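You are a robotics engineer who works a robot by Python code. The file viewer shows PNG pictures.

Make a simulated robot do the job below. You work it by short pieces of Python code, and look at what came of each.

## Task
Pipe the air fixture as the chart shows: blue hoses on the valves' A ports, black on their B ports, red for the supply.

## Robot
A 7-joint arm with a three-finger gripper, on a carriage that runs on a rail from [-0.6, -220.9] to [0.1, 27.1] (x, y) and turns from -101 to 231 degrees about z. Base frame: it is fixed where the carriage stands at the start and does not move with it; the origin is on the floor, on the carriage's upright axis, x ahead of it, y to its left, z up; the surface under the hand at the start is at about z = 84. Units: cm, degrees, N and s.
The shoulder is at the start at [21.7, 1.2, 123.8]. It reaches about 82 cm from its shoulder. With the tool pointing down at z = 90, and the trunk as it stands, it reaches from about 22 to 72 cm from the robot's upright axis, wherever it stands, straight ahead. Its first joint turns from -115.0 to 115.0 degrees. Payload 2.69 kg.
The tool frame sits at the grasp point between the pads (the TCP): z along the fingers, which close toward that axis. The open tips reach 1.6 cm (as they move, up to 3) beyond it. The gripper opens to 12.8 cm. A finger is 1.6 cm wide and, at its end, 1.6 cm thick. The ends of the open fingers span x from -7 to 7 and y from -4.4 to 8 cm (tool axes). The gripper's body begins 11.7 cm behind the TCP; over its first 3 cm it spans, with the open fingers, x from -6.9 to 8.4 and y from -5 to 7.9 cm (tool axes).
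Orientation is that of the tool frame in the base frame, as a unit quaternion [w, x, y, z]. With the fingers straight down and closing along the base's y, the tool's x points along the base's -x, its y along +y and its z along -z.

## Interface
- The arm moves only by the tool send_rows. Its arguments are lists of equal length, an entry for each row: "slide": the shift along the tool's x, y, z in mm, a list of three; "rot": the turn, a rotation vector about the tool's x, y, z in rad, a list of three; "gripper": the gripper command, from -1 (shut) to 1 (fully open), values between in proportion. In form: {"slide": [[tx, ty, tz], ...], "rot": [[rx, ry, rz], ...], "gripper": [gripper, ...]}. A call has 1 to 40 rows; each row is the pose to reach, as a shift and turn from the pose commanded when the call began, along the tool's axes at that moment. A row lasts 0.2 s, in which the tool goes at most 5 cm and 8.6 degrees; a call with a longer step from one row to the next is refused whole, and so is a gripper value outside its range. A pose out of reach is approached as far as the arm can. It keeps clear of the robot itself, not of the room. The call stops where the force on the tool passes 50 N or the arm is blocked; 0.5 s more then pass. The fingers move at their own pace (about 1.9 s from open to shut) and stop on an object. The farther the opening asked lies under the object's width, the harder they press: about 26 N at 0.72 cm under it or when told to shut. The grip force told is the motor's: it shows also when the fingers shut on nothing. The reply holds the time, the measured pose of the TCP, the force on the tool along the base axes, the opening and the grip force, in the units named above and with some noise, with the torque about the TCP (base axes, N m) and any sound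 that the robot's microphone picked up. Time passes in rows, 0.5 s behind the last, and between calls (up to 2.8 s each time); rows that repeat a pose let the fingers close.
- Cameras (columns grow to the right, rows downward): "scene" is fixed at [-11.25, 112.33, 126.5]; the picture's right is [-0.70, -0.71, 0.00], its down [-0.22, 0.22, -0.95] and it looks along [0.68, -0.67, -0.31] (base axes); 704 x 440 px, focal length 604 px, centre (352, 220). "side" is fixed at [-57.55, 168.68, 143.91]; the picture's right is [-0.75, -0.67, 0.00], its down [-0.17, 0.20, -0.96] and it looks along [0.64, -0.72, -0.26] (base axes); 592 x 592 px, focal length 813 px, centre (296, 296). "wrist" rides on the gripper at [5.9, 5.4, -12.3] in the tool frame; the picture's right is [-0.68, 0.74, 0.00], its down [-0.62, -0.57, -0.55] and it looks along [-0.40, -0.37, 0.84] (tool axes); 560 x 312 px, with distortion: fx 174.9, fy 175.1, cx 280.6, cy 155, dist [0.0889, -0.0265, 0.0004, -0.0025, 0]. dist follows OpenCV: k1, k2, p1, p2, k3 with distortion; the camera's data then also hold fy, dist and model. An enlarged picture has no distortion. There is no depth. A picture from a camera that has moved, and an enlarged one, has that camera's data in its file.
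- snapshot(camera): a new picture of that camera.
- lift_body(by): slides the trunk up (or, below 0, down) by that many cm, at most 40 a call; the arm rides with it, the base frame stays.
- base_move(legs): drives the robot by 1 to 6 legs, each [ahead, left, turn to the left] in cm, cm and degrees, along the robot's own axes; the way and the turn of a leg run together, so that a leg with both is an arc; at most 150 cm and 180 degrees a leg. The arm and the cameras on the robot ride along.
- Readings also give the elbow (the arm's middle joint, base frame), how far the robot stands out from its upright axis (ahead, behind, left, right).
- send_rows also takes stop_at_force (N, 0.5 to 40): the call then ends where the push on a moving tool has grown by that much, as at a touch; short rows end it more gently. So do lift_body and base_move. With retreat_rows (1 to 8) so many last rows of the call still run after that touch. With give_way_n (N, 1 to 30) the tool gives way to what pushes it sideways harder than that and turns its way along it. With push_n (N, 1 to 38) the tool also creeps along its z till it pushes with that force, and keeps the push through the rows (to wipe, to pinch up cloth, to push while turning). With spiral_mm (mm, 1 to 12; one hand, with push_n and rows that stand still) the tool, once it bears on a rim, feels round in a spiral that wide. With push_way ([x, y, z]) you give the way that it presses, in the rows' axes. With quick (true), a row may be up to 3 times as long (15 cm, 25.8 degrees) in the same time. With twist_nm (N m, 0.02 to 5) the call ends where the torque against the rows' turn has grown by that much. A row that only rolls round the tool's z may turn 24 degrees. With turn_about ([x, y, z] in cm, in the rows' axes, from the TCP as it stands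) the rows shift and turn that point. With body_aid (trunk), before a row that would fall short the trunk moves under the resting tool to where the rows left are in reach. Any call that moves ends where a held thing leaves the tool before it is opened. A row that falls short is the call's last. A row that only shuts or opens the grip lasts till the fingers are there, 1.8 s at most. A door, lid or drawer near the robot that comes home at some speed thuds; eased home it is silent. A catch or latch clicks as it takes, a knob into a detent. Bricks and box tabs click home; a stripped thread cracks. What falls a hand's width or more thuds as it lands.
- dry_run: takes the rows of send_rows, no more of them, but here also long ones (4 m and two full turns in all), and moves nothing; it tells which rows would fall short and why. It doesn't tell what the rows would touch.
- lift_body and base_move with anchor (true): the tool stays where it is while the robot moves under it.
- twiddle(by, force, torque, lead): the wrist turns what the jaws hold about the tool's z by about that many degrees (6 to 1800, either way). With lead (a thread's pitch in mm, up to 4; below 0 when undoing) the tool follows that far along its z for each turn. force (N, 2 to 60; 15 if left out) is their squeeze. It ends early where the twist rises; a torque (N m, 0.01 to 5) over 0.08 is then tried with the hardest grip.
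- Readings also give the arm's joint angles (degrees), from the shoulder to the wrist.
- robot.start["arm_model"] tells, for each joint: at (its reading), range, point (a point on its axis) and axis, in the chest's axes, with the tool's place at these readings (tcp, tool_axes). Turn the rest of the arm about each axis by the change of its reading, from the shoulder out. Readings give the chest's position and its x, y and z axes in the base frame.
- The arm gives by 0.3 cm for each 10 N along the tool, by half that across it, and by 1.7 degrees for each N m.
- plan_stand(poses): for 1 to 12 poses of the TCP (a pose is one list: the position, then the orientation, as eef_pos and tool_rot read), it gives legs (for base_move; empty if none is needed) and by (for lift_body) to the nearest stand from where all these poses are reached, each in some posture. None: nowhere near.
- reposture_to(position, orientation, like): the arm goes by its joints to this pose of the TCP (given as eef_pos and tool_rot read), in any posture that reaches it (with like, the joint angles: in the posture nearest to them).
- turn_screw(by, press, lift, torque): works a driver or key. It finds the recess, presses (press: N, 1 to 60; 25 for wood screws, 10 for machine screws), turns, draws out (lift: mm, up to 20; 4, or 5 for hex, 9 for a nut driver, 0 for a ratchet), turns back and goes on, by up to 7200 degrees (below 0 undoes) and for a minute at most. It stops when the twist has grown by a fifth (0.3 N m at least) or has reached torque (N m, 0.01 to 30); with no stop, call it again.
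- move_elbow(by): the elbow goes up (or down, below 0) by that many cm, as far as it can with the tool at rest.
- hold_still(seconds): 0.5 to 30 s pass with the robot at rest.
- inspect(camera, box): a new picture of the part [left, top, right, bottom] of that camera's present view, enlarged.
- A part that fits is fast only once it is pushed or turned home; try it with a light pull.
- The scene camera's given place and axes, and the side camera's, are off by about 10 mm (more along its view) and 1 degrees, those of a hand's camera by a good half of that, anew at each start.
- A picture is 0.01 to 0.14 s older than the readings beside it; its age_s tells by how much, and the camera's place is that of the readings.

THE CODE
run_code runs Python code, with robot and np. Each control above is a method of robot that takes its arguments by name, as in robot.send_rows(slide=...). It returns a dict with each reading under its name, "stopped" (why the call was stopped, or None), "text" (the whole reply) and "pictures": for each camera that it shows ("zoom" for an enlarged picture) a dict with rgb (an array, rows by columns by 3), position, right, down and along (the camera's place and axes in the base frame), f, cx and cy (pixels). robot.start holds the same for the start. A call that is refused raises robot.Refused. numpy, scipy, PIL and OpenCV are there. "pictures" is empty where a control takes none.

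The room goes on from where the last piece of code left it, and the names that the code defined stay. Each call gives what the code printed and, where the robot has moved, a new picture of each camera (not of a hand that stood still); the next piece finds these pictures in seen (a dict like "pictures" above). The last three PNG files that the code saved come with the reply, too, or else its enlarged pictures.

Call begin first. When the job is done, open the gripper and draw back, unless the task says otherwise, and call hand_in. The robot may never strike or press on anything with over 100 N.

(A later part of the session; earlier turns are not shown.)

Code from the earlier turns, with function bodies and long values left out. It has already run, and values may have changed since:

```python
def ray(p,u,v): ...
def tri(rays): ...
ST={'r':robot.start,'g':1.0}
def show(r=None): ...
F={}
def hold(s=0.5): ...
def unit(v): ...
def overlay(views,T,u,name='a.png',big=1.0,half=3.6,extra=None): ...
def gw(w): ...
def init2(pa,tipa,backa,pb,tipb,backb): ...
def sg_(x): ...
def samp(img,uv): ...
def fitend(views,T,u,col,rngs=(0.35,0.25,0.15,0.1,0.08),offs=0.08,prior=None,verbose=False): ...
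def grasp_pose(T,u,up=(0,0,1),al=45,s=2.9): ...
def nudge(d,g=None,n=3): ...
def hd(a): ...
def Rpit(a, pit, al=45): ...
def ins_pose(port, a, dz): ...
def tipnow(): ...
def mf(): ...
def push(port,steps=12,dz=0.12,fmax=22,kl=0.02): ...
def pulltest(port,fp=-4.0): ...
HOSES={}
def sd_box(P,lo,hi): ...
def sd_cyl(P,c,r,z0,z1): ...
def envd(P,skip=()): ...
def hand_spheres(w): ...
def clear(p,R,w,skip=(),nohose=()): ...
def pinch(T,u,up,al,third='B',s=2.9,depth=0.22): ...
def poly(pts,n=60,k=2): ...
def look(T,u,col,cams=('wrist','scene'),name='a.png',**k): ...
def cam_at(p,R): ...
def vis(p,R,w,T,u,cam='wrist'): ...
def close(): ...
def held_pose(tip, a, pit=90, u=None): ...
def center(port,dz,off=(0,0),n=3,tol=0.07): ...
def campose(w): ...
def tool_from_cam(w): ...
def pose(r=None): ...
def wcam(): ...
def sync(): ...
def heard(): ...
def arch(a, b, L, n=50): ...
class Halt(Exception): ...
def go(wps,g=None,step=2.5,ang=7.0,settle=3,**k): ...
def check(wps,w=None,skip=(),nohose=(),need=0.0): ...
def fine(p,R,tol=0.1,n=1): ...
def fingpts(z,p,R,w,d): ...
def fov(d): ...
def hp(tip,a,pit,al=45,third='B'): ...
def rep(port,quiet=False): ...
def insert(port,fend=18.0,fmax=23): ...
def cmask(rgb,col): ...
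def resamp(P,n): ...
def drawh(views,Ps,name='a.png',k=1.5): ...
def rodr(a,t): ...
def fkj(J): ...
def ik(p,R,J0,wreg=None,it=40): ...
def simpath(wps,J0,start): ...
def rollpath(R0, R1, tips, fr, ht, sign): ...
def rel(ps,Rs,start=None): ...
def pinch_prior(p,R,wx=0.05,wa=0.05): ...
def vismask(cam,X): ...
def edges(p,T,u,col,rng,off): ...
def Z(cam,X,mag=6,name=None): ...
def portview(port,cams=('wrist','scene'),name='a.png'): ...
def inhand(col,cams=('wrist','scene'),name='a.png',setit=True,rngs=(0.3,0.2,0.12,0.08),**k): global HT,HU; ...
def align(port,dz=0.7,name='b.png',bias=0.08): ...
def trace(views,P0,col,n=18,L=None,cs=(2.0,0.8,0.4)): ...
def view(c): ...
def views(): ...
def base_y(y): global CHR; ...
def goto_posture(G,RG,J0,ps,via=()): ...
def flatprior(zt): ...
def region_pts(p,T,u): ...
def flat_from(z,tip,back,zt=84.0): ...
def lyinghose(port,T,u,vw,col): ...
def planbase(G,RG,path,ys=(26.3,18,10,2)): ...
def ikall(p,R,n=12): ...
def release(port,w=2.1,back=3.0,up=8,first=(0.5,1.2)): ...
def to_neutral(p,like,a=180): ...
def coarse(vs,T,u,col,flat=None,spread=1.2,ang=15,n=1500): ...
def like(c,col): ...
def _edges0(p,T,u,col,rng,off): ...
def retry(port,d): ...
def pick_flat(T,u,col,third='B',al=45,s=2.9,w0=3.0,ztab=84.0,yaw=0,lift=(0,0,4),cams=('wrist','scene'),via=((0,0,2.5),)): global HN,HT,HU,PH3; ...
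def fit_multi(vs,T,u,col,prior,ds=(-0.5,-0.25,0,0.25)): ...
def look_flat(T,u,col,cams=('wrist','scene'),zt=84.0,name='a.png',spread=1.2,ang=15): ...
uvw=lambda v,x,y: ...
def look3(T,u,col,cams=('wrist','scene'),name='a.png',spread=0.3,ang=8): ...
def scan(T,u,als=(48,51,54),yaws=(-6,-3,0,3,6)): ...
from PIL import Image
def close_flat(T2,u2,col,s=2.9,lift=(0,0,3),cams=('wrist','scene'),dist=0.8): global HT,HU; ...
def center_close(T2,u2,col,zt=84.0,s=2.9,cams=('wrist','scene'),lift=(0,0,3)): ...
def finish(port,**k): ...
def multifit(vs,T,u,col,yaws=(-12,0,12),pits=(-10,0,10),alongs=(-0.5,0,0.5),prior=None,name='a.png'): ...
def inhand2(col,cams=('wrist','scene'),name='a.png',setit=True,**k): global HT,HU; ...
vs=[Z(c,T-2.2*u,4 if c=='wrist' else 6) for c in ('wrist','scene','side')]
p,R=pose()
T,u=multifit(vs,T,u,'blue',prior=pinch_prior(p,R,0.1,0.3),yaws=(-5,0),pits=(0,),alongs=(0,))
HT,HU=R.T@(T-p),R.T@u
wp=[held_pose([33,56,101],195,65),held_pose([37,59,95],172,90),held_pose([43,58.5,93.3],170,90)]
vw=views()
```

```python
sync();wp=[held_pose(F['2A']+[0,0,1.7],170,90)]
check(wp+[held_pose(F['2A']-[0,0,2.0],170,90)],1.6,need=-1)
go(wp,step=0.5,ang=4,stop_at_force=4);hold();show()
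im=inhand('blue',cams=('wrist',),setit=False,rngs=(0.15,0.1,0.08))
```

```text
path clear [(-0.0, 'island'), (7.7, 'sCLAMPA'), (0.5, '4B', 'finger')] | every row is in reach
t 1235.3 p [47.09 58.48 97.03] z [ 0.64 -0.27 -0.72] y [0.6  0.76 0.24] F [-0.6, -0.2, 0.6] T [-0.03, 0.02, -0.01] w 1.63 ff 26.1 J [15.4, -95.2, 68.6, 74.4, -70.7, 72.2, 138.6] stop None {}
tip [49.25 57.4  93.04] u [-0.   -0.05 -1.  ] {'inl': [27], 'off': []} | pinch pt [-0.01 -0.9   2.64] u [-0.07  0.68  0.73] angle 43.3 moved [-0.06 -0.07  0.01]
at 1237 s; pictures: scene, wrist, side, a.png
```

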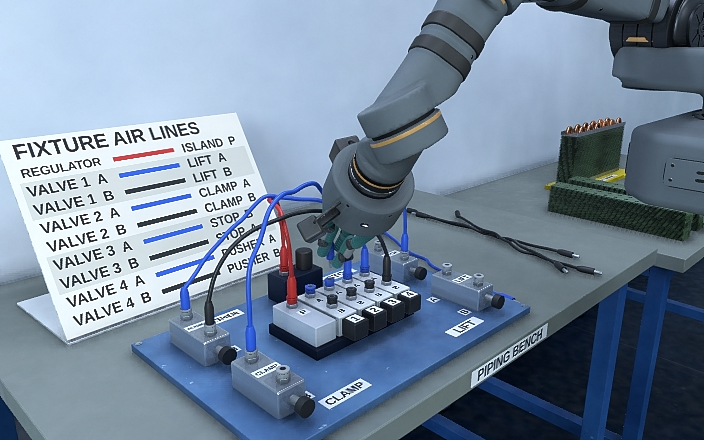

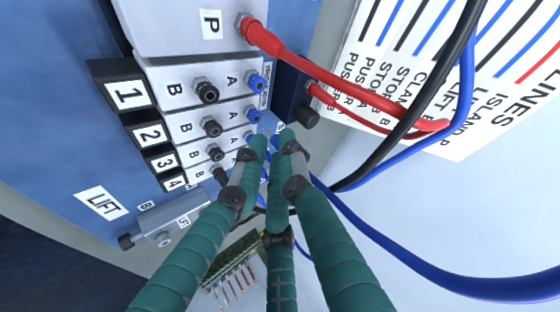

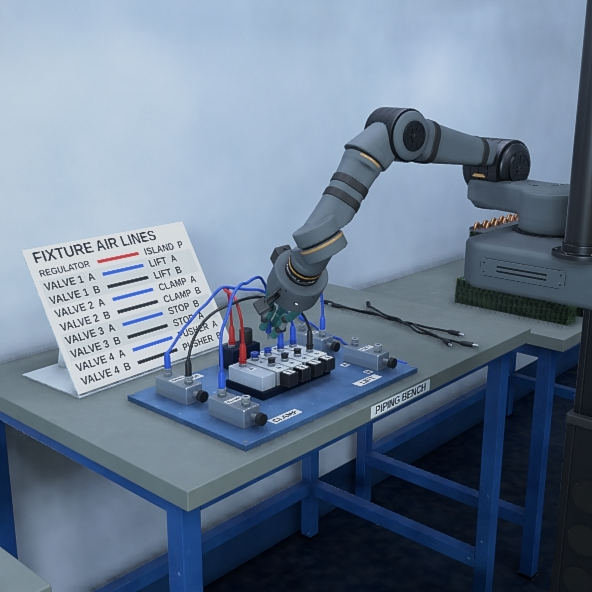

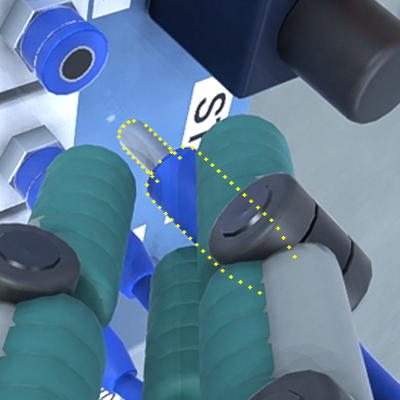

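```python
align('2A');snap=insert('2A');_=portview('2A')
```

```text
hole off [-0.04  0.12  0.  ] 51.7 True correct by [-0.05 -0.09  0.  ] dz 0.66
hole off [ 0.07 -0.2   0.  ] 69.6 True correct by [ 0.22 -0.23  0.  ] dz 0.92
hole off [-0.12  0.08  0.  ] 24.9 True correct by [-0.19  0.22  0.  ] dz 0.64
  d 0.43 xy 0.02 0.15 F -0.0 0.1 0.3 w 1.63  
  d 0.52 xy 0.06 0.07 F 0.5 -0.5 4.5 w 1.63  
  d 0.63 xy 0.14 0.17 F 0.7 -0.1 4.1 w 1.63  
  d 0.88 xy 0.01 0.03 F 0.8 -0.4 6.3 w 1.63  
  d 1.00 xy 0.03 0.14 F 0.8 -0.7 9.2 w 1.63  
  d 1.09 xy 0.09 0.20 F -0.1 0.1 12.5 w 1.60  
  d 1.12 xy 0.09 0.20 F 0.2 -0.2 13.7 w 1.60  
  d 1.16 xy 0.20 -0.01 F 0.4 -0.8 15.2 w 1.60  
  d 1.37 xy 0.11 0.17 F 0.2 0.5 13.1 w 1.60 ['heard: snap'] 
  d 1.38 xy 0.13 0.12 F 0.0 -0.1 11.9 w 1.60  
  d 1.41 xy 0.08 0.08 F -0.4 -1.1 15.9 w 1.60  
  d 1.41 xy 0.07 0.06 F 1.5 -0.3 18.7 w 1.60  
  d 1.50 xy 0.04 0.00 F 1.5 -0.3 18.7 w 1.60  
SNAP True
tip-port [ 0.04  0.   -1.5 ] u [ 0.02  0.   -1.  ]
at 1269 s; pictures: scene, wrist, side, b.png, a.png
```

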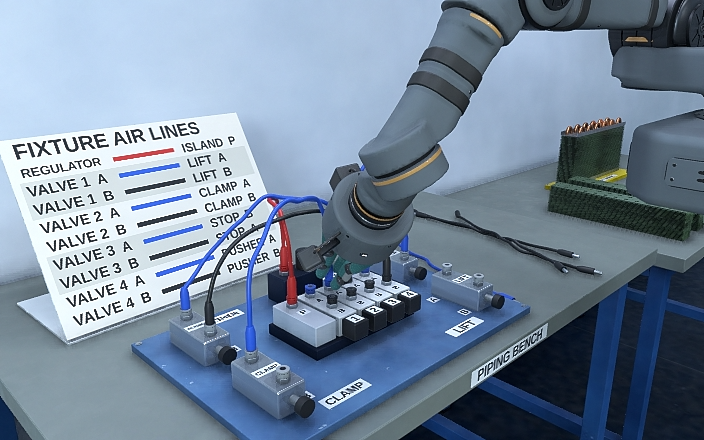

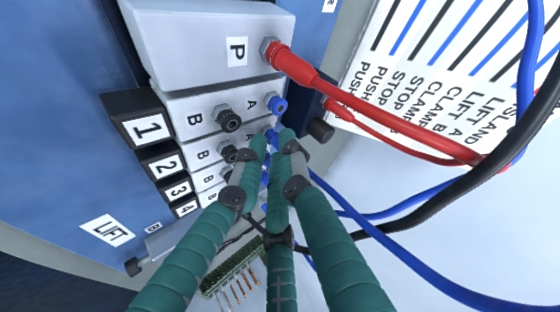

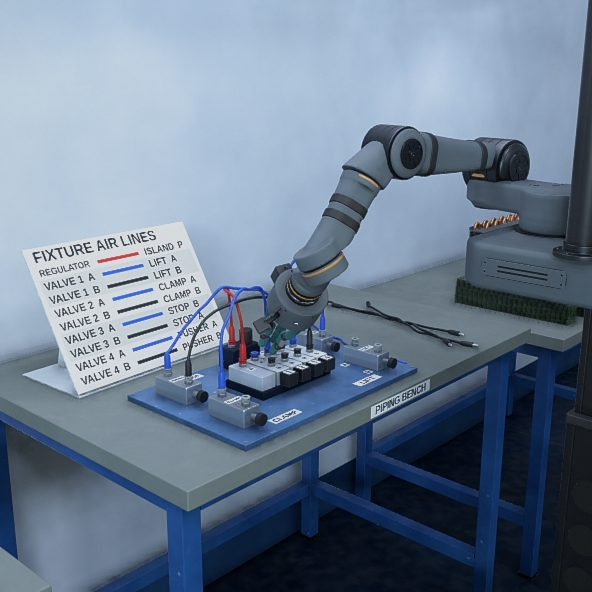

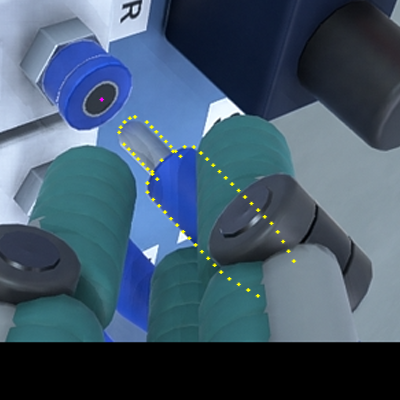

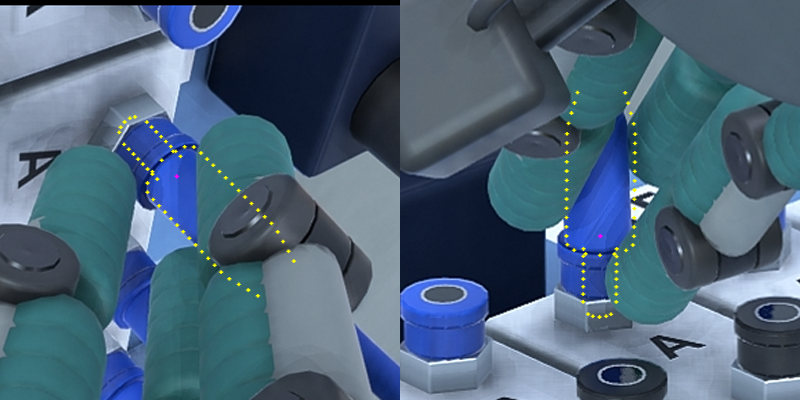

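```python
if finish('2A',back=6,up=6,first=(1.0,1.2)):
    wp=[hp([35,50,104],175,65)]
    check(wp,2.1);go(wp,step=1.5,ang=5,stop_at_force=6);hold();vw=views();show()
```

```text
d 1.42 xy 0.05 0.06 F 1.4 0.2 11.4 w 1.60  
  d 1.41 xy 0.05 0.06 F -0.5 0.5 2.4 w 1.60  
  d 1.41 xy 0.06 0.06 F -0.3 2.4 -2.7 w 1.60  
  d 1.52 xy 0.05 0.14 F -2.0 2.0 -5.5 w 1.60  
path clear [(0.35, 'f2B'), (8.5, 'sCLAMPA'), (1.5, '3A', 'finger')] | every row is in reach
t 1280.5 p [ 40.32  61.63 103.38] z [ 0.64 -0.27 -0.72] y [0.6  0.76 0.25] F [0.3, -0.4, -0.5] T [0.0, 0.01, 0.02] w 2.1 ff 0.1 J [8.1, -97.0, 60.0, 75.8, -67.3, 83.7, 133.3] stop None {}
path clear [(9.48, 'f1B'), (18.6, 'sCLAMPA'), (3.2, '4B', 'finger')] | every row is in reach
t 1287.4 p [ 34.36  50.2  109.11] z [ 0.35 -0.03 -0.94] y [0.55 0.82 0.18] F [0.0, 0.8, 0.1] T [0.0, 0.0, 0.04] w 2.1 ff 0.1 J [39.0, -118.3, 28.7, 108.5, -43.1, 52.2, 122.6] stop None {}
at 1287 s; pictures: scene, wrist, side
```

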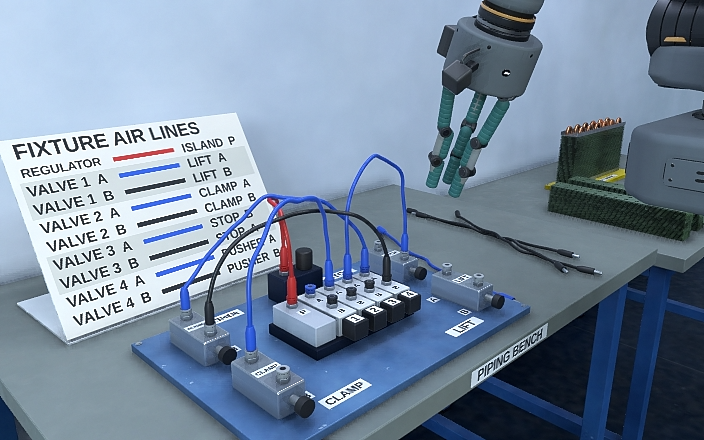

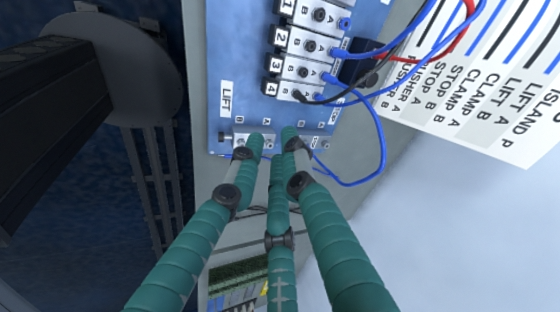

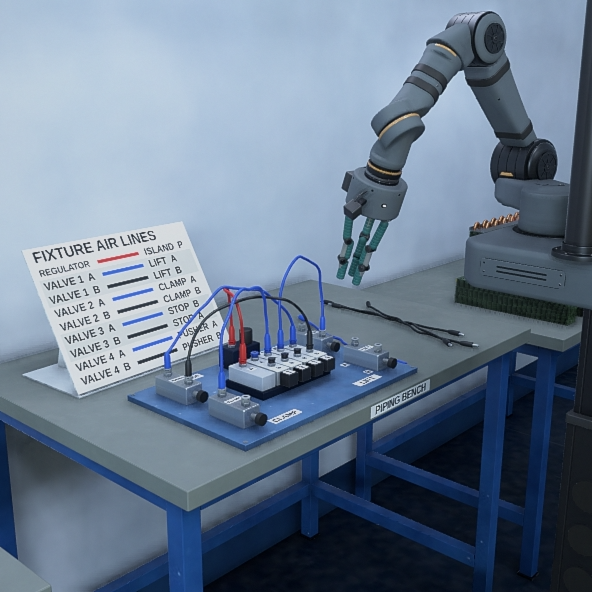

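```python
wp=[hp([34,62,106],178,55)];check(wp,2.1);go(wp,step=2,ang=5,stop_at_force=6);hold();vw2=views()
P=trace([vw[0]]+vw2,arch('2A','CLAMPA',36.3),'blue',L=36.3);print(np.round(P,1).tolist());HOSES['2A']=resamp(P,70)
P4=trace([vw[0]]+vw2,HOSES['4B'],'black',L=36.3);print(np.round(P4,1).tolist());HOSES['4B']=resamp(P4,70)
drawh(vw2[:2],[resamp(P,40),resamp(P4,40)],k=2)
```

```text
path clear [(14.72, 's4B'), (29.0, 's4B'), (10.4, '4B', 'finger')] | every row is in reach
[[49.2, 57.8, 94.3], [49.2, 58.2, 96.3], [49.0, 58.6, 98.4], [48.6, 59.2, 100.4], [48.1, 60.1, 102.3], [47.4, 61.3, 103.8], [46.7, 62.9, 105.0], [46.0, 64.8, 105.7], [45.4, 66.8, 106.1], [44.9, 68.8, 106.2], [44.3, 70.8, 105.8], [43.6, 72.4, 104.7], [43.1, 73.8, 103.2], [42.8, 75.1, 101.6], [42.8, 75.9, 99.6], [42.6, 76.5, 97.6], [42.4, 76.8, 95.5], [42.1, 76.9, 93.4]]
[[44.7, 50.4, 94.3], [44.9, 51.2, 96.2], [45.3, 52.1, 98.1], [45.9, 53.3, 99.7], [46.6, 54.9, 100.9], [47.3, 56.7, 101.8], [47.8, 58.6, 102.4], [48.1, 60.7, 102.8], [48.2, 62.8, 103.0], [48.5, 64.9, 103.1], [48.9, 66.9, 102.9], [49.5, 68.9, 102.4], [50.1, 70.8, 101.7], [50.6, 72.5, 100.5], [51.0, 74.0, 99.1], [51.2, 75.2, 97.3], [51.2, 76.2, 95.4], [51.1, 76.9, 93.4]]
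at 1294 s; pictures: scene, wrist, side, a.png
```

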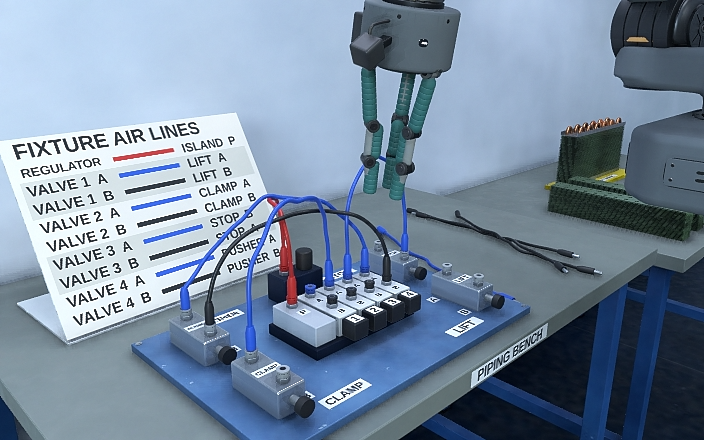

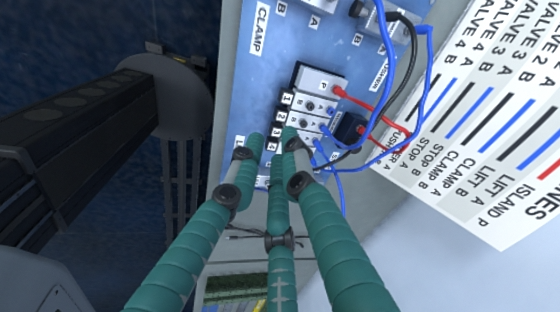

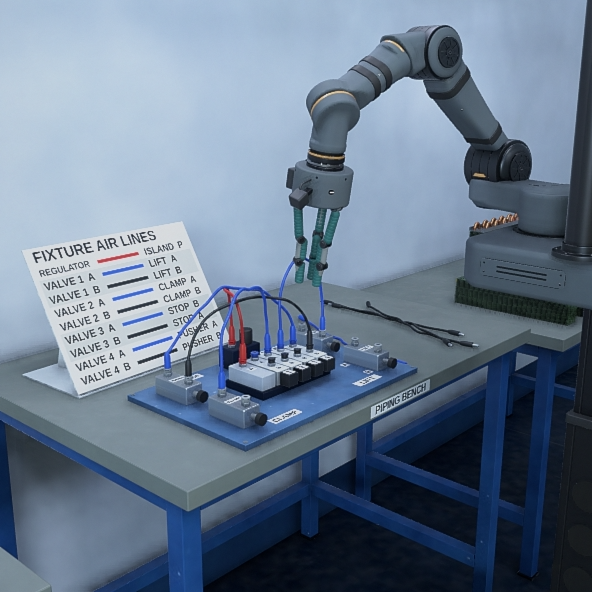

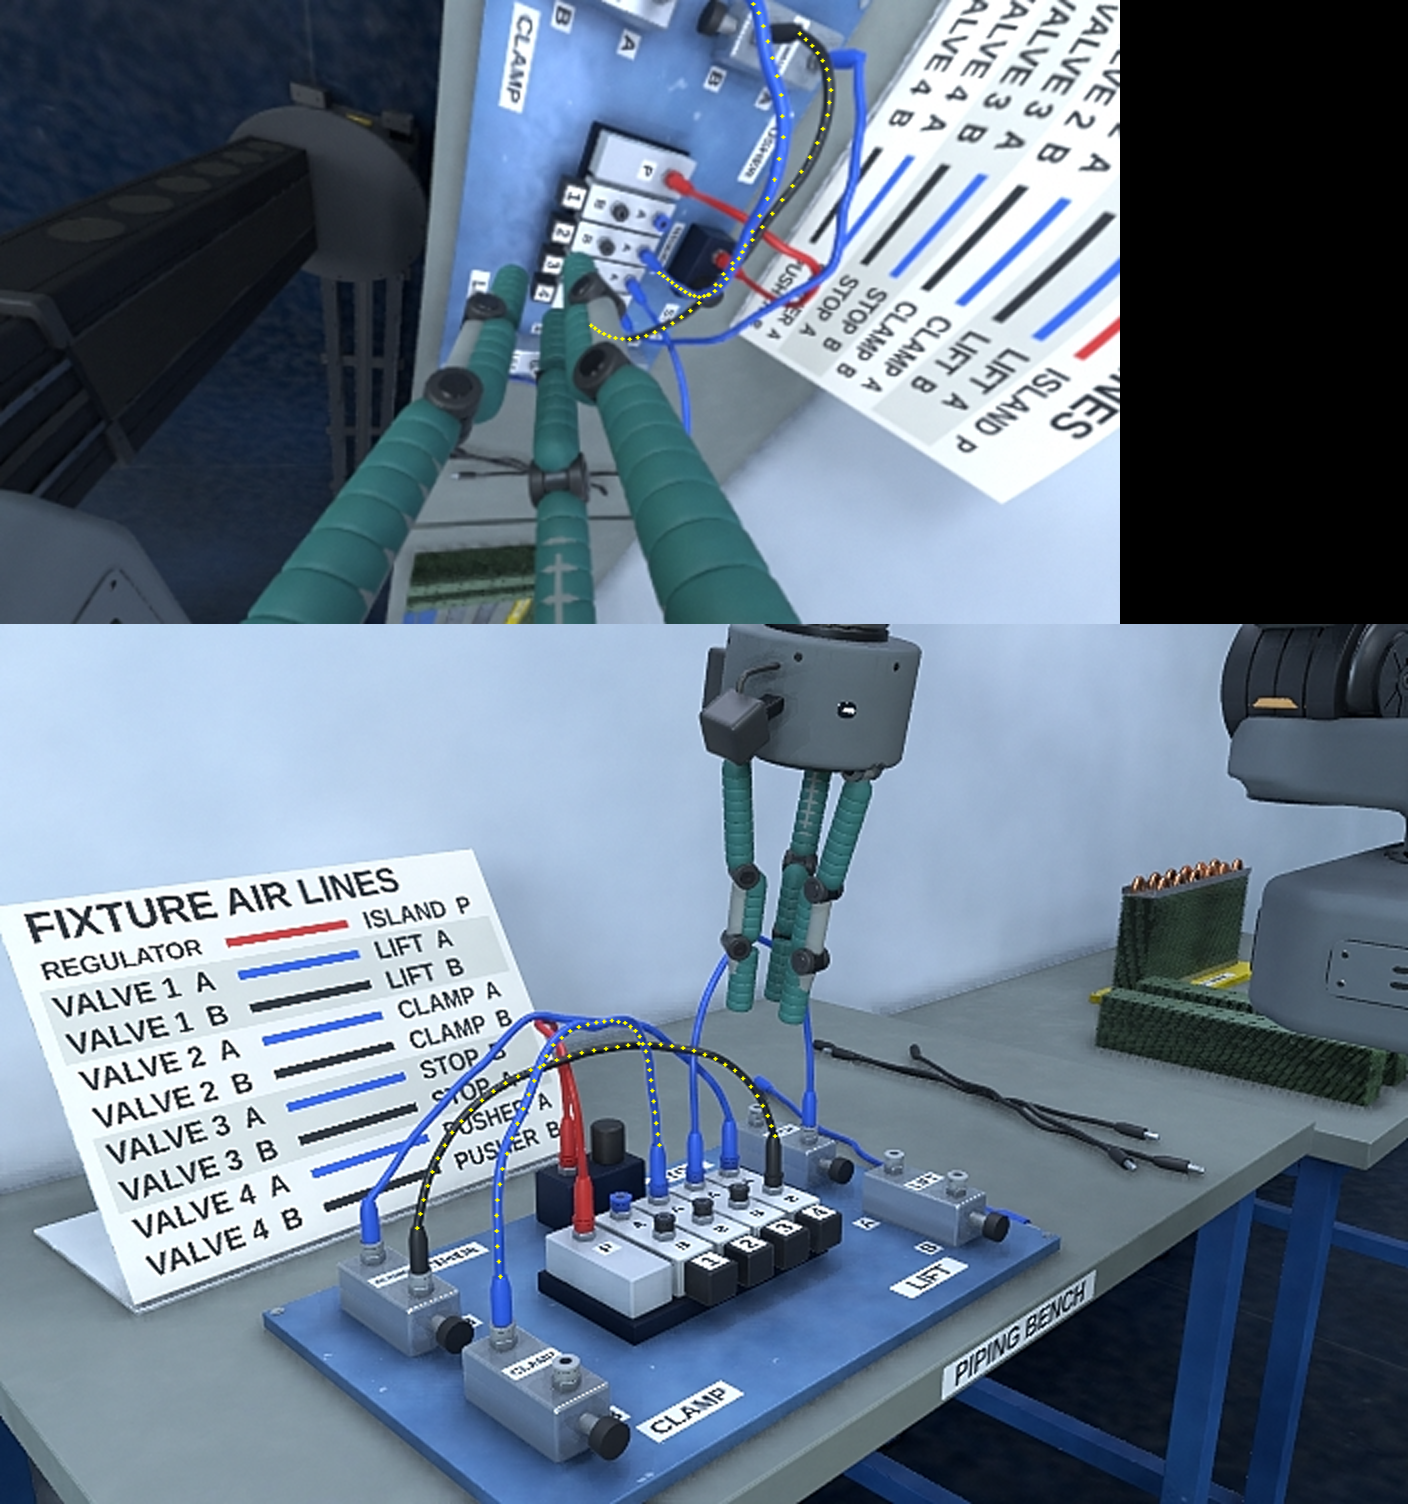

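```python
T0=np.array([75,21,84.6]);u0=hd(-25);z=Z('scene',T0-2.2*u0,6);_=overlay([z],T0,u0,'a.png',half=6)
G,RG=pinch(T0,u0,[0,0,1],46,'B')
ht0=RG.T@(T0-G)
for a in (150,175):
  for sign in (-1,1):
    R1=hp([0,0,0],a,60)[1]
    rp,th=rollpath(RG,R1,[[68,20,100],[62,20,112],[56,22,120],[52,24,120]],[0,0.3,0.7,1.0],ht0,sign)
    path=rp+[hp([46,32,108],a,75),hp(F['LIFTA']+[0,0,2],a,90),hp(F['LIFTA']-[0,0,2],a,90)]
    print('a',a,'sign',sign,round(th));_=planbase(G,RG,path,ys=(26,14,4))
```

```text
a 150 sign -1 -176
a 150 sign 1 184
14 [ 37. -74.  83.  66. -94.  44. -28.] (0.02, 7, array([  40., -124.,   78.,   62.,  -67.,   81.,  148.]))
4 [ -57.   38.   80.   77. -119.   36.  -12.] (0.02, 1, array([-111.,   56.,   68.,   94.,  -92.,   54.,  170.]))
4 [ -24.   -7.   78.   85. -116.   43.   -5.] (0.32, 1, array([-109.,   54.,   67.,   95.,  -91.,   54.,  170.]))
4 [ 14. -57.  85.  63. -88.  49. -31.] (0.02, 27, array([  6., -94.,  81.,  55., -66.,  88., 145.]))
4 [-84.  70.  91.  45. -84.  31. -53.] (0.02, 1, array([-111.,   56.,   68.,   94.,  -92.,   54.,  170.]))
a 175 sign -1 -198
a 175 sign 1 162
14 [ 37. -74.  83.  66. -94.  44. -28.] (0.02, 2, array([  48., -133.,   68.,   94.,  -87.,   56.,  170.]))
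4 [ 14. -57.  85.  63. -88.  49. -31.] (0.0, 15, array([  29., -119.,   75.,   72.,  -76.,   66.,  151.]))
at 1294 s; pictures: a.png
```

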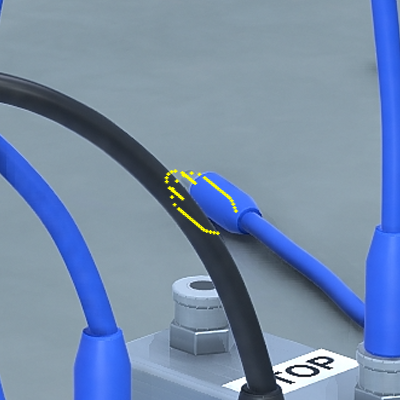

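```python
wp=[hp([36,45,112],178,50),hp([45,30,112],170,46)];check(wp,2.1);go(wp,step=2.5,ang=6,stop_at_force=6)
base_y(6);hold();sync();show()
wp=[hp([50,18,106],120,45),hp([55,18,104],60,45),hp([62,20,102],10,40),hp([70,21,97],-20,20),hp([74.5,21,92],-25,0)]
print(simpath(wp,ST['r']['joint angles'],pose()));check(wp+[(G,RG)],3.0,need=-1)
```

```text
path clear [(17.76, 's4B'), (31.0, 'sP'), (9.6, '2A', 'finger')] | every row is in reach
base [0.18, 5.84, 0.3] None
t 1311.7 p [ 46.49   9.94 116.55] z [ 0.02  0.   -1.  ] y [0.64 0.77 0.01] F [0.1, -0.1, 0.4] T [0.0, -0.05, 0.01] w 2.1 ff 0.1 J [48.5, -76.1, 16.1, 103.6, -19.8, 69.9, 48.7] stop None {}
(15.75, 1, array([-80.,  68.,  73.,  71.,  93., -30., 161.]))
path clear [(-0.26, 'table'), (6.9, 'table'), (5.8, '3A', 'body')] | would fall short: row 10, 11, 12, 13 (row 10: joint 4, 7 at its end (1 is at the shoulder); short by 2.4 cm and 11.0 degrees; another posture of the arm reaches the last pose; with body_aid the robot looks for a place from which the rows are in reach)
Traceback (most recent call last):
  File "code167", line 5, in <module>
    print(simpath(wp,ST['r']['joint angles'],pose()));check(wp+[(G,RG)],3.0,need=-1)
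                                                      ~~~~~^^^^^^^^^^^^^^^^^^^^^^^^^
  File "code54", line 23, in check
    if not t.startswith('every row') or out[0][0]<need or out[1][0]<0.5: raise Halt('check failed')
                                                                         ^^^^^^^^^^^^^^^^^^^^^^^^^^
Halt: check failed
at 1312 s; pictures: scene, wrist, side
```

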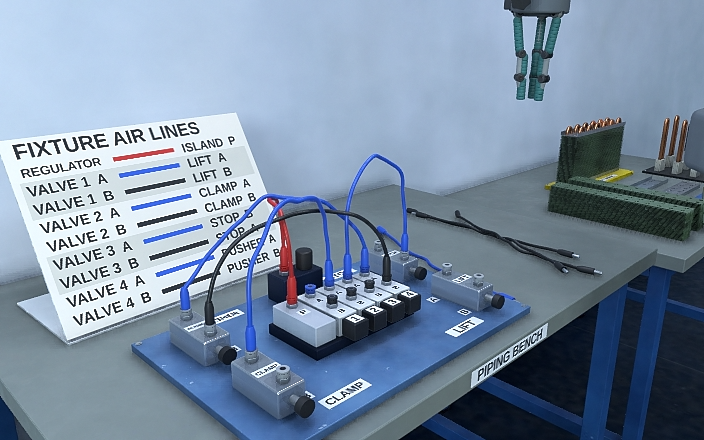

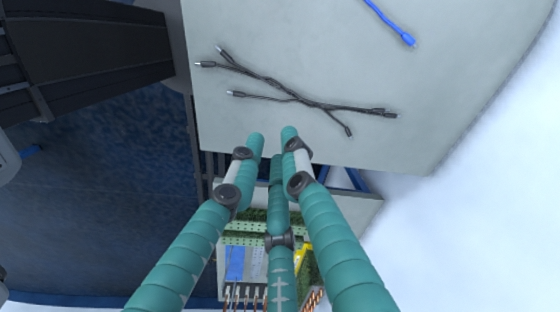

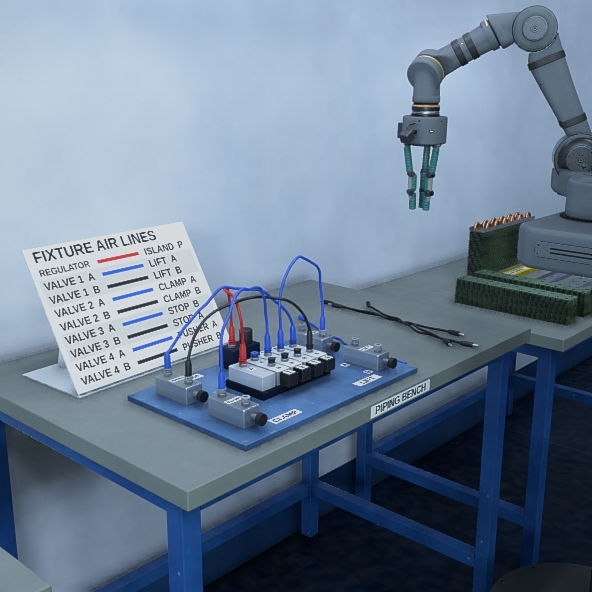

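```python
vw=views();T0,u0=flat_from(vw[0],(416,48),(402,34));print(T0,u0)
wp=[hp([52,14,106],230,45),hp([58,16,104],290,42),hp([66,19,100],325,28),hp([72,21,95],335,10),hp([74.5,21,91],335,0)]
print(simpath(wp,ST['r']['joint angles'],pose()));check(wp+[(G,RG)],3.0,need=-1)
go(wp,g=gw(3.0),step=2.5,ang=7,stop_at_force=6);hold();show()
T,u,vs=look_flat(T0,u0,'blue',spread=1.2,ang=15)
```

```text
len 4.59
[74.7  20.47 84.6 ] [ 0.92 -0.4   0.  ]
(0.02, 35, array([ 29., -74.,  77.,  63., -82.,  53., -42.]))
path clear [(-0.26, 'table'), (6.9, 'table'), (5.8, '3A', 'body')] | every row is in reach
t 1328.4 p [70.64 23.03 93.34] z [ 0.64 -0.3  -0.71] y [-0.69 -0.63 -0.35] F [-0.3, 0.1, 0.1] T [-0.01, 0.0, 0.01] w 2.97 ff 0.0 J [29.3, -73.8, 79.2, 60.3, -81.3, 53.3, -42.2] stop None {}
coarse 0.88
tip [74.72 20.55 84.59] u [ 0.93 -0.37  0.01] {'inl': [45, 37], 'off': [[-0.07, 0.02]]}
at 1328 s; pictures: scene, wrist, side, a.png
```

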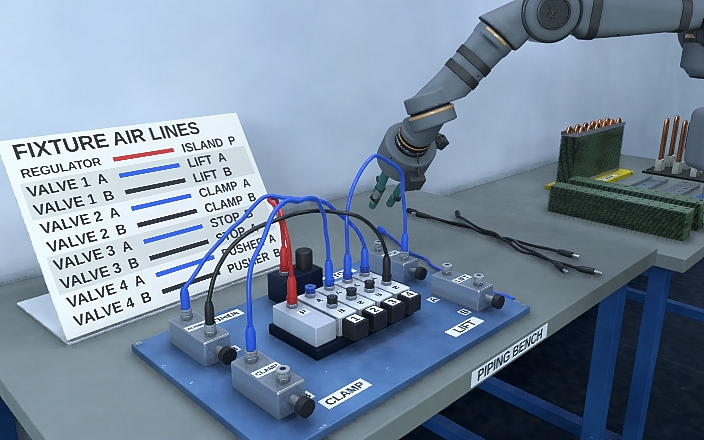

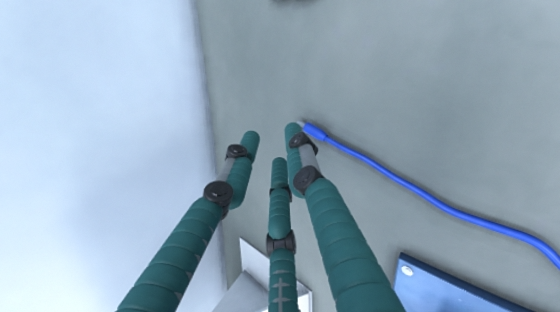

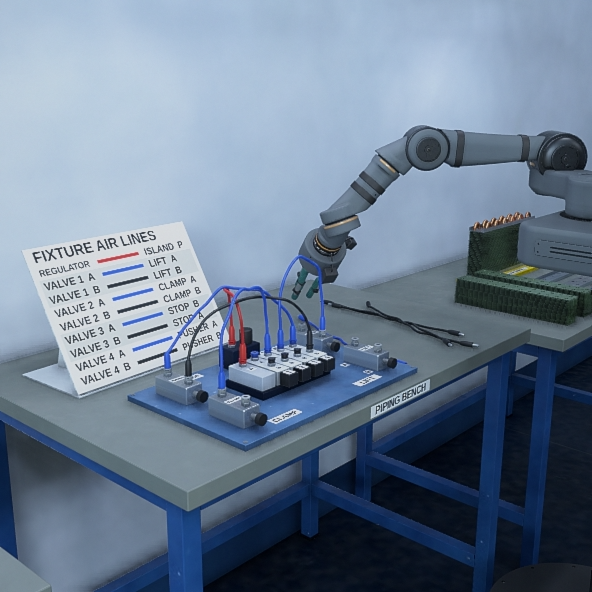

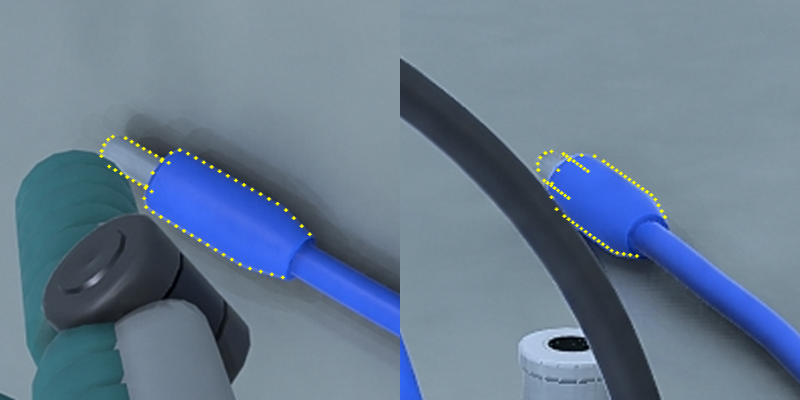

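```python
def cage(T,u,col,al=46,zt=84.0,w=3.0,s=2.9,via=2.5,cams=('wrist','scene'),h=0.65):
    T=T.copy();T[2]=zt+0.6;u=unit([u[0],u[1],0]);G,RG=pinch(T,u,[0,0,1],al,'B',s);sync()
    wp=([(G+[0,0,via],RG)] if via else [])+[(G+[0,0,h],RG)];check(wp,w)
    go(wp,g=gw(w),step=0.6,ang=4,stop_at_force=5);hold()
    vs=[Z(c,T-2.2*u,4 if c=='wrist' else 6) for c in cams]
    return multifit(vs,T,u,col,yaws=(0,),pits=(0,),alongs=(-0.3,0,0.3),prior=flatprior(zt),name='b.png')
T2,u2=cage(T,u,'blue',al=45)
if np.linalg.norm((T2-T)[:2])<0.4 and u2@u>0.995: im=center_close(T2,u2,'blue',lift=(0,0,4))
```

```text
path clear [(0.38, 'table'), (7.3, 'table'), (7.0, '3A', 'body')] | every row is in reach
57 [74.81 20.51 84.6 ] [ 0.92 -0.38  0.01] {'inl': [31, 26], 'off': [[-0.02, 0.03]]} pinch frame [ 0.1  -1.32  3.25] [-0.01  0.71  0.7 ]
57 [74.82 20.51 84.6 ] [ 0.92 -0.38  0.01] {'inl': [31, 26], 'off': [[-0.02, 0.03]]} pinch frame [ 0.1  -1.32  3.25] [-0.01  0.71  0.7 ]
57 [74.81 20.51 84.6 ] [ 0.92 -0.38  0.01] {'inl': [31, 26], 'off': [[-0.02, 0.03]]} pinch frame [ 0.09 -1.33  3.25] [-0.01  0.71  0.7 ]
centre by [0.02 0.09 0.  ] height 0.7402280206346461
touch [70.79 22.21 87.14] [-1.54 -1.13  2.19]
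t 1337.8 p [70.91 22.22 87.05] z [ 0.66 -0.27 -0.71] y [-0.65 -0.67 -0.35] F [0.3, -0.5, -0.9] T [-0.01, -0.02, -0.01] w 1.65 ff 25.5 J [29.4, -72.9, 89.1, 54.9, -87.4, 49.0, -36.1] stop None {}
tip [74.86 20.66 88.6 ] u [ 0.93 -0.37  0.  ] {'inl': [27, 14], 'off': [[0.0, -0.0]]} | pinch pt [-0.   -0.76  2.8 ] u [0.   0.71 0.71] angle 45.1 moved [-0.02 -0.04 -0.01]
at 1340 s; pictures: scene, wrist, side, b.png, a.png
```

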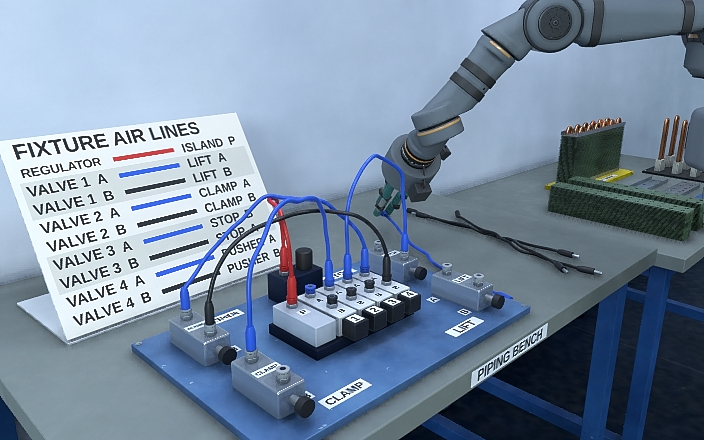

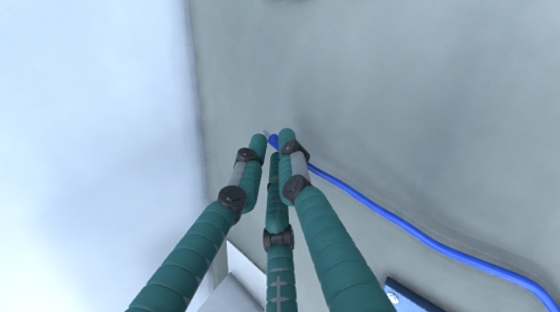

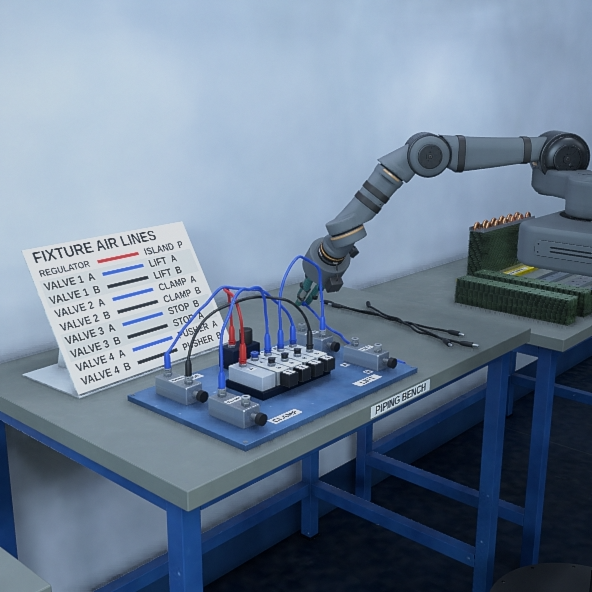

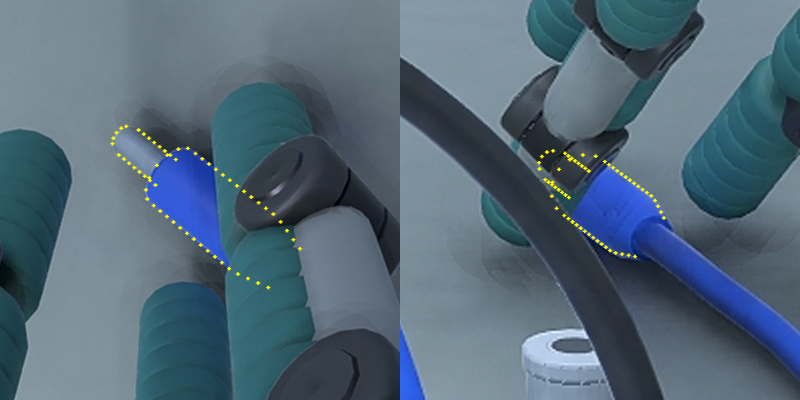

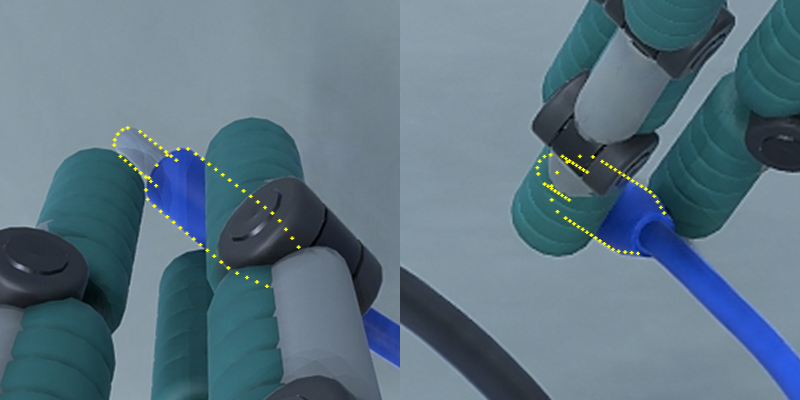

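```python
wp=[held_pose([75,17,100],332,5),held_pose([75,13,113],322,10),held_pose([71,7,123],295,10),held_pose([59,7,124],240,10),held_pose([51,17,124],190,10),held_pose([53,27,124],148,10)]
print([simpath(wp[:k],ST['r']['joint angles'],pose()) for k in range(1,7)]);check(wp,1.65)
go(wp[:3],step=1.5,ang=5,stop_at_force=6);hold();show()
```

```text
[(0.0, 60, array([ 30., -69.,  60.,  72., -69.,  54., -58.])), (0.0, 60, array([ 19., -51.,  44.,  66., -58.,  74., -85.])), (0.01, 43, array([ -1., -24.,  42.,  45., -72., 113., -99.])), (10.71, 3, array([ -33.,   25.,   46.,   37., -103.,  161., -103.])), (29.31, 3, array([-34.,  27.,  27.,  73., -74., 161., -45.])), (29.31, 3, array([ -3., -10.,  42.,  44., -44., 161.,  11.]))]
path clear [(4.9, 'table'), (11.7, 'table'), (9.0, '3A', 'body')] | would fall short: row 8, 9, 10, 11, 12, 13 (row 8: the arm is stretched; short by 1.2 cm and 9.0 degrees; the last pose is in reach with the trunk moved by 5.0 cm; with body_aid the robot looks for a place from which the rows are in reach)
Traceback (most recent call last):
  File "code170", line 3, in <module>
    print([simpath(wp[:k],ST['r']['joint angles'],pose()) for k in range(1,7)]);check(wp,1.65)
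                                                                                ~~~~~^^^^^^^^^
  File "code54", line 23, in check
    if not t.startswith('every row') or out[0][0]<need or out[1][0]<0.5: raise Halt('check failed')
                                                                         ^^^^^^^^^^^^^^^^^^^^^^^^^^
Halt: check failed
at 1340 s; pictures: scene, wrist, side
```

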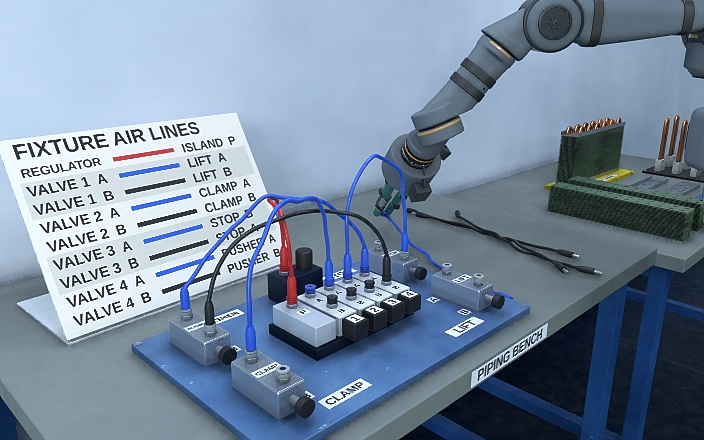

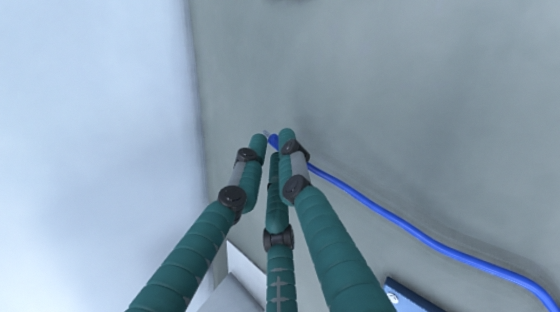

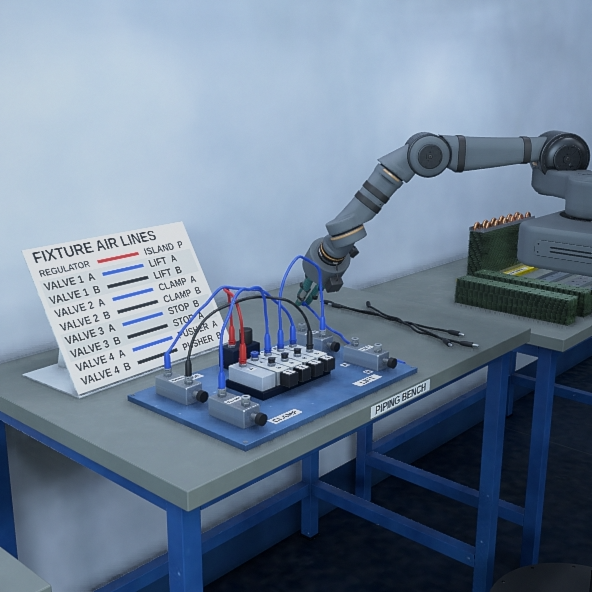

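```python
wp=[held_pose([75,17,100],332,10),held_pose([75,12,110],322,25),held_pose([70,5,117],295,35),held_pose([57,5,118],240,38),held_pose([49,16,118],190,35),held_pose([51,27,118],150,30)]
print([simpath(wp[:k],ST['r']['joint angles'],pose()) for k in range(1,7)]);check(wp,1.65)
go(wp[:3],step=1.5,ang=5,stop_at_force=6);hold();show()
```

```text
[(0.0, 60, array([ 26., -62.,  57.,  72., -61.,  52., -67.])), (0.01, 54, array([  12.,  -33.,   48.,   56.,  -41.,   80., -107.])), (0.02, 36, array([   4.,  -12.,   46.,   38.,  -47.,  114., -115.])), (0.02, 36, array([ 13., -23.,  25.,  73., -38., 105., -52.])), (0.02, 36, array([  3., -22.,  19.,  84., -31., 105.,   6.])), (0.02, 36, array([ -6., -15.,  28.,  70., -24., 111.,  44.]))]
path clear [(4.93, 'table'), (11.8, 'table'), (9.2, '3A', 'body')] | every row is in reach
t 1355.2 p [ 68.89   7.05 121.56] z [ 0.07 -0.16 -0.99] y [-0.99  0.08 -0.08] F [-0.6, 0.2, 0.7] T [-0.02, 0.01, -0.01] w 1.65 ff 25.8 J [6.4, -14.8, 45.0, 42.5, -44.7, 109.4, -111.8] stop None {}
at 1355 s; pictures: scene, wrist, side
```

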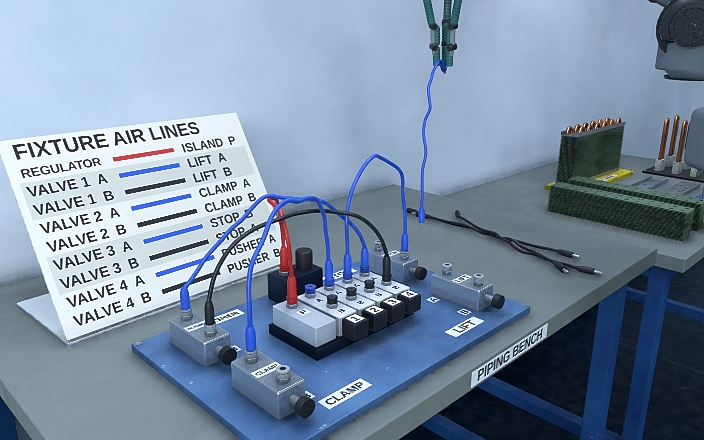

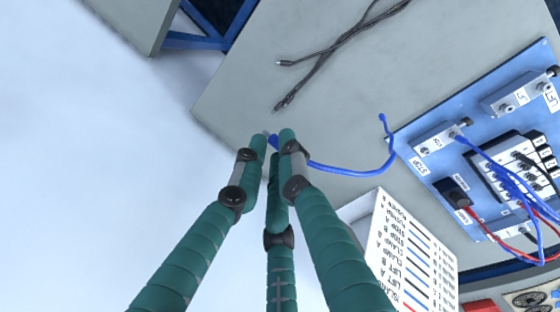

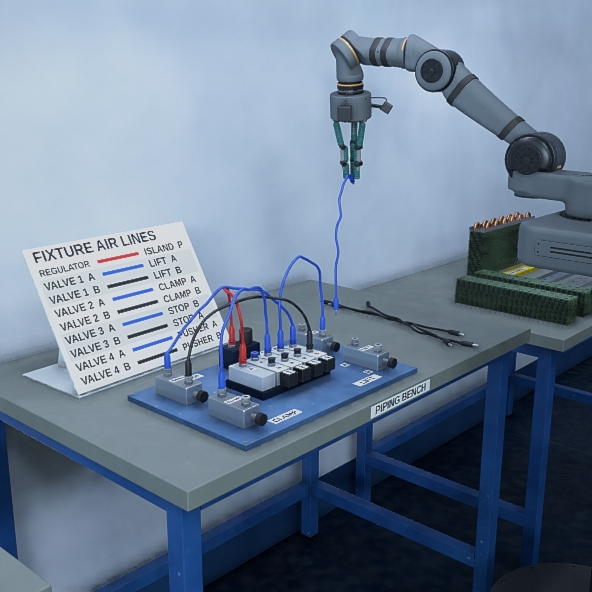

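```python
vw=views();print(tri([ray(vw[1],422,226),ray(vw[0],380,113)]))
sync();go(wp[3:],step=1.2,ang=4,stop_at_force=6);hold(2);show();vw=views()
inhand2('blue',setit=False,yaws=(0,),pits=(0,6))
```

```text
(array([58.99, 24.05, 89.25]), [0.259, 0.259])
t 1371.7 p [ 53.26  25.62 122.18] z [-0.21  0.13 -0.97] y [ 0.86  0.5  -0.12] F [0.5, 0.0, -0.6] T [0.03, 0.03, 0.02] w 1.65 ff 26.0 J [-0.7, -21.6, 29.3, 71.0, -22.4, 107.1, 47.4] stop None {}
68 [ 51.07  26.88 117.94] [-0.76  0.44 -0.49] {'inl': [27, 41], 'off': [[-0.03, 0.0]]} pinch frame [-0.   -0.75  2.76] [0.01 0.73 0.69]
68 [ 51.07  26.87 117.94] [-0.76  0.43 -0.48] {'inl': [27, 41], 'off': [[-0.03, 0.0]]} pinch frame [-0.01 -0.75  2.76] [0.01 0.73 0.69]
angle 46.7 moved [ 0.05 -0.04 -0.1 ]
at 1372 s; pictures: scene, wrist, side, a.png
```

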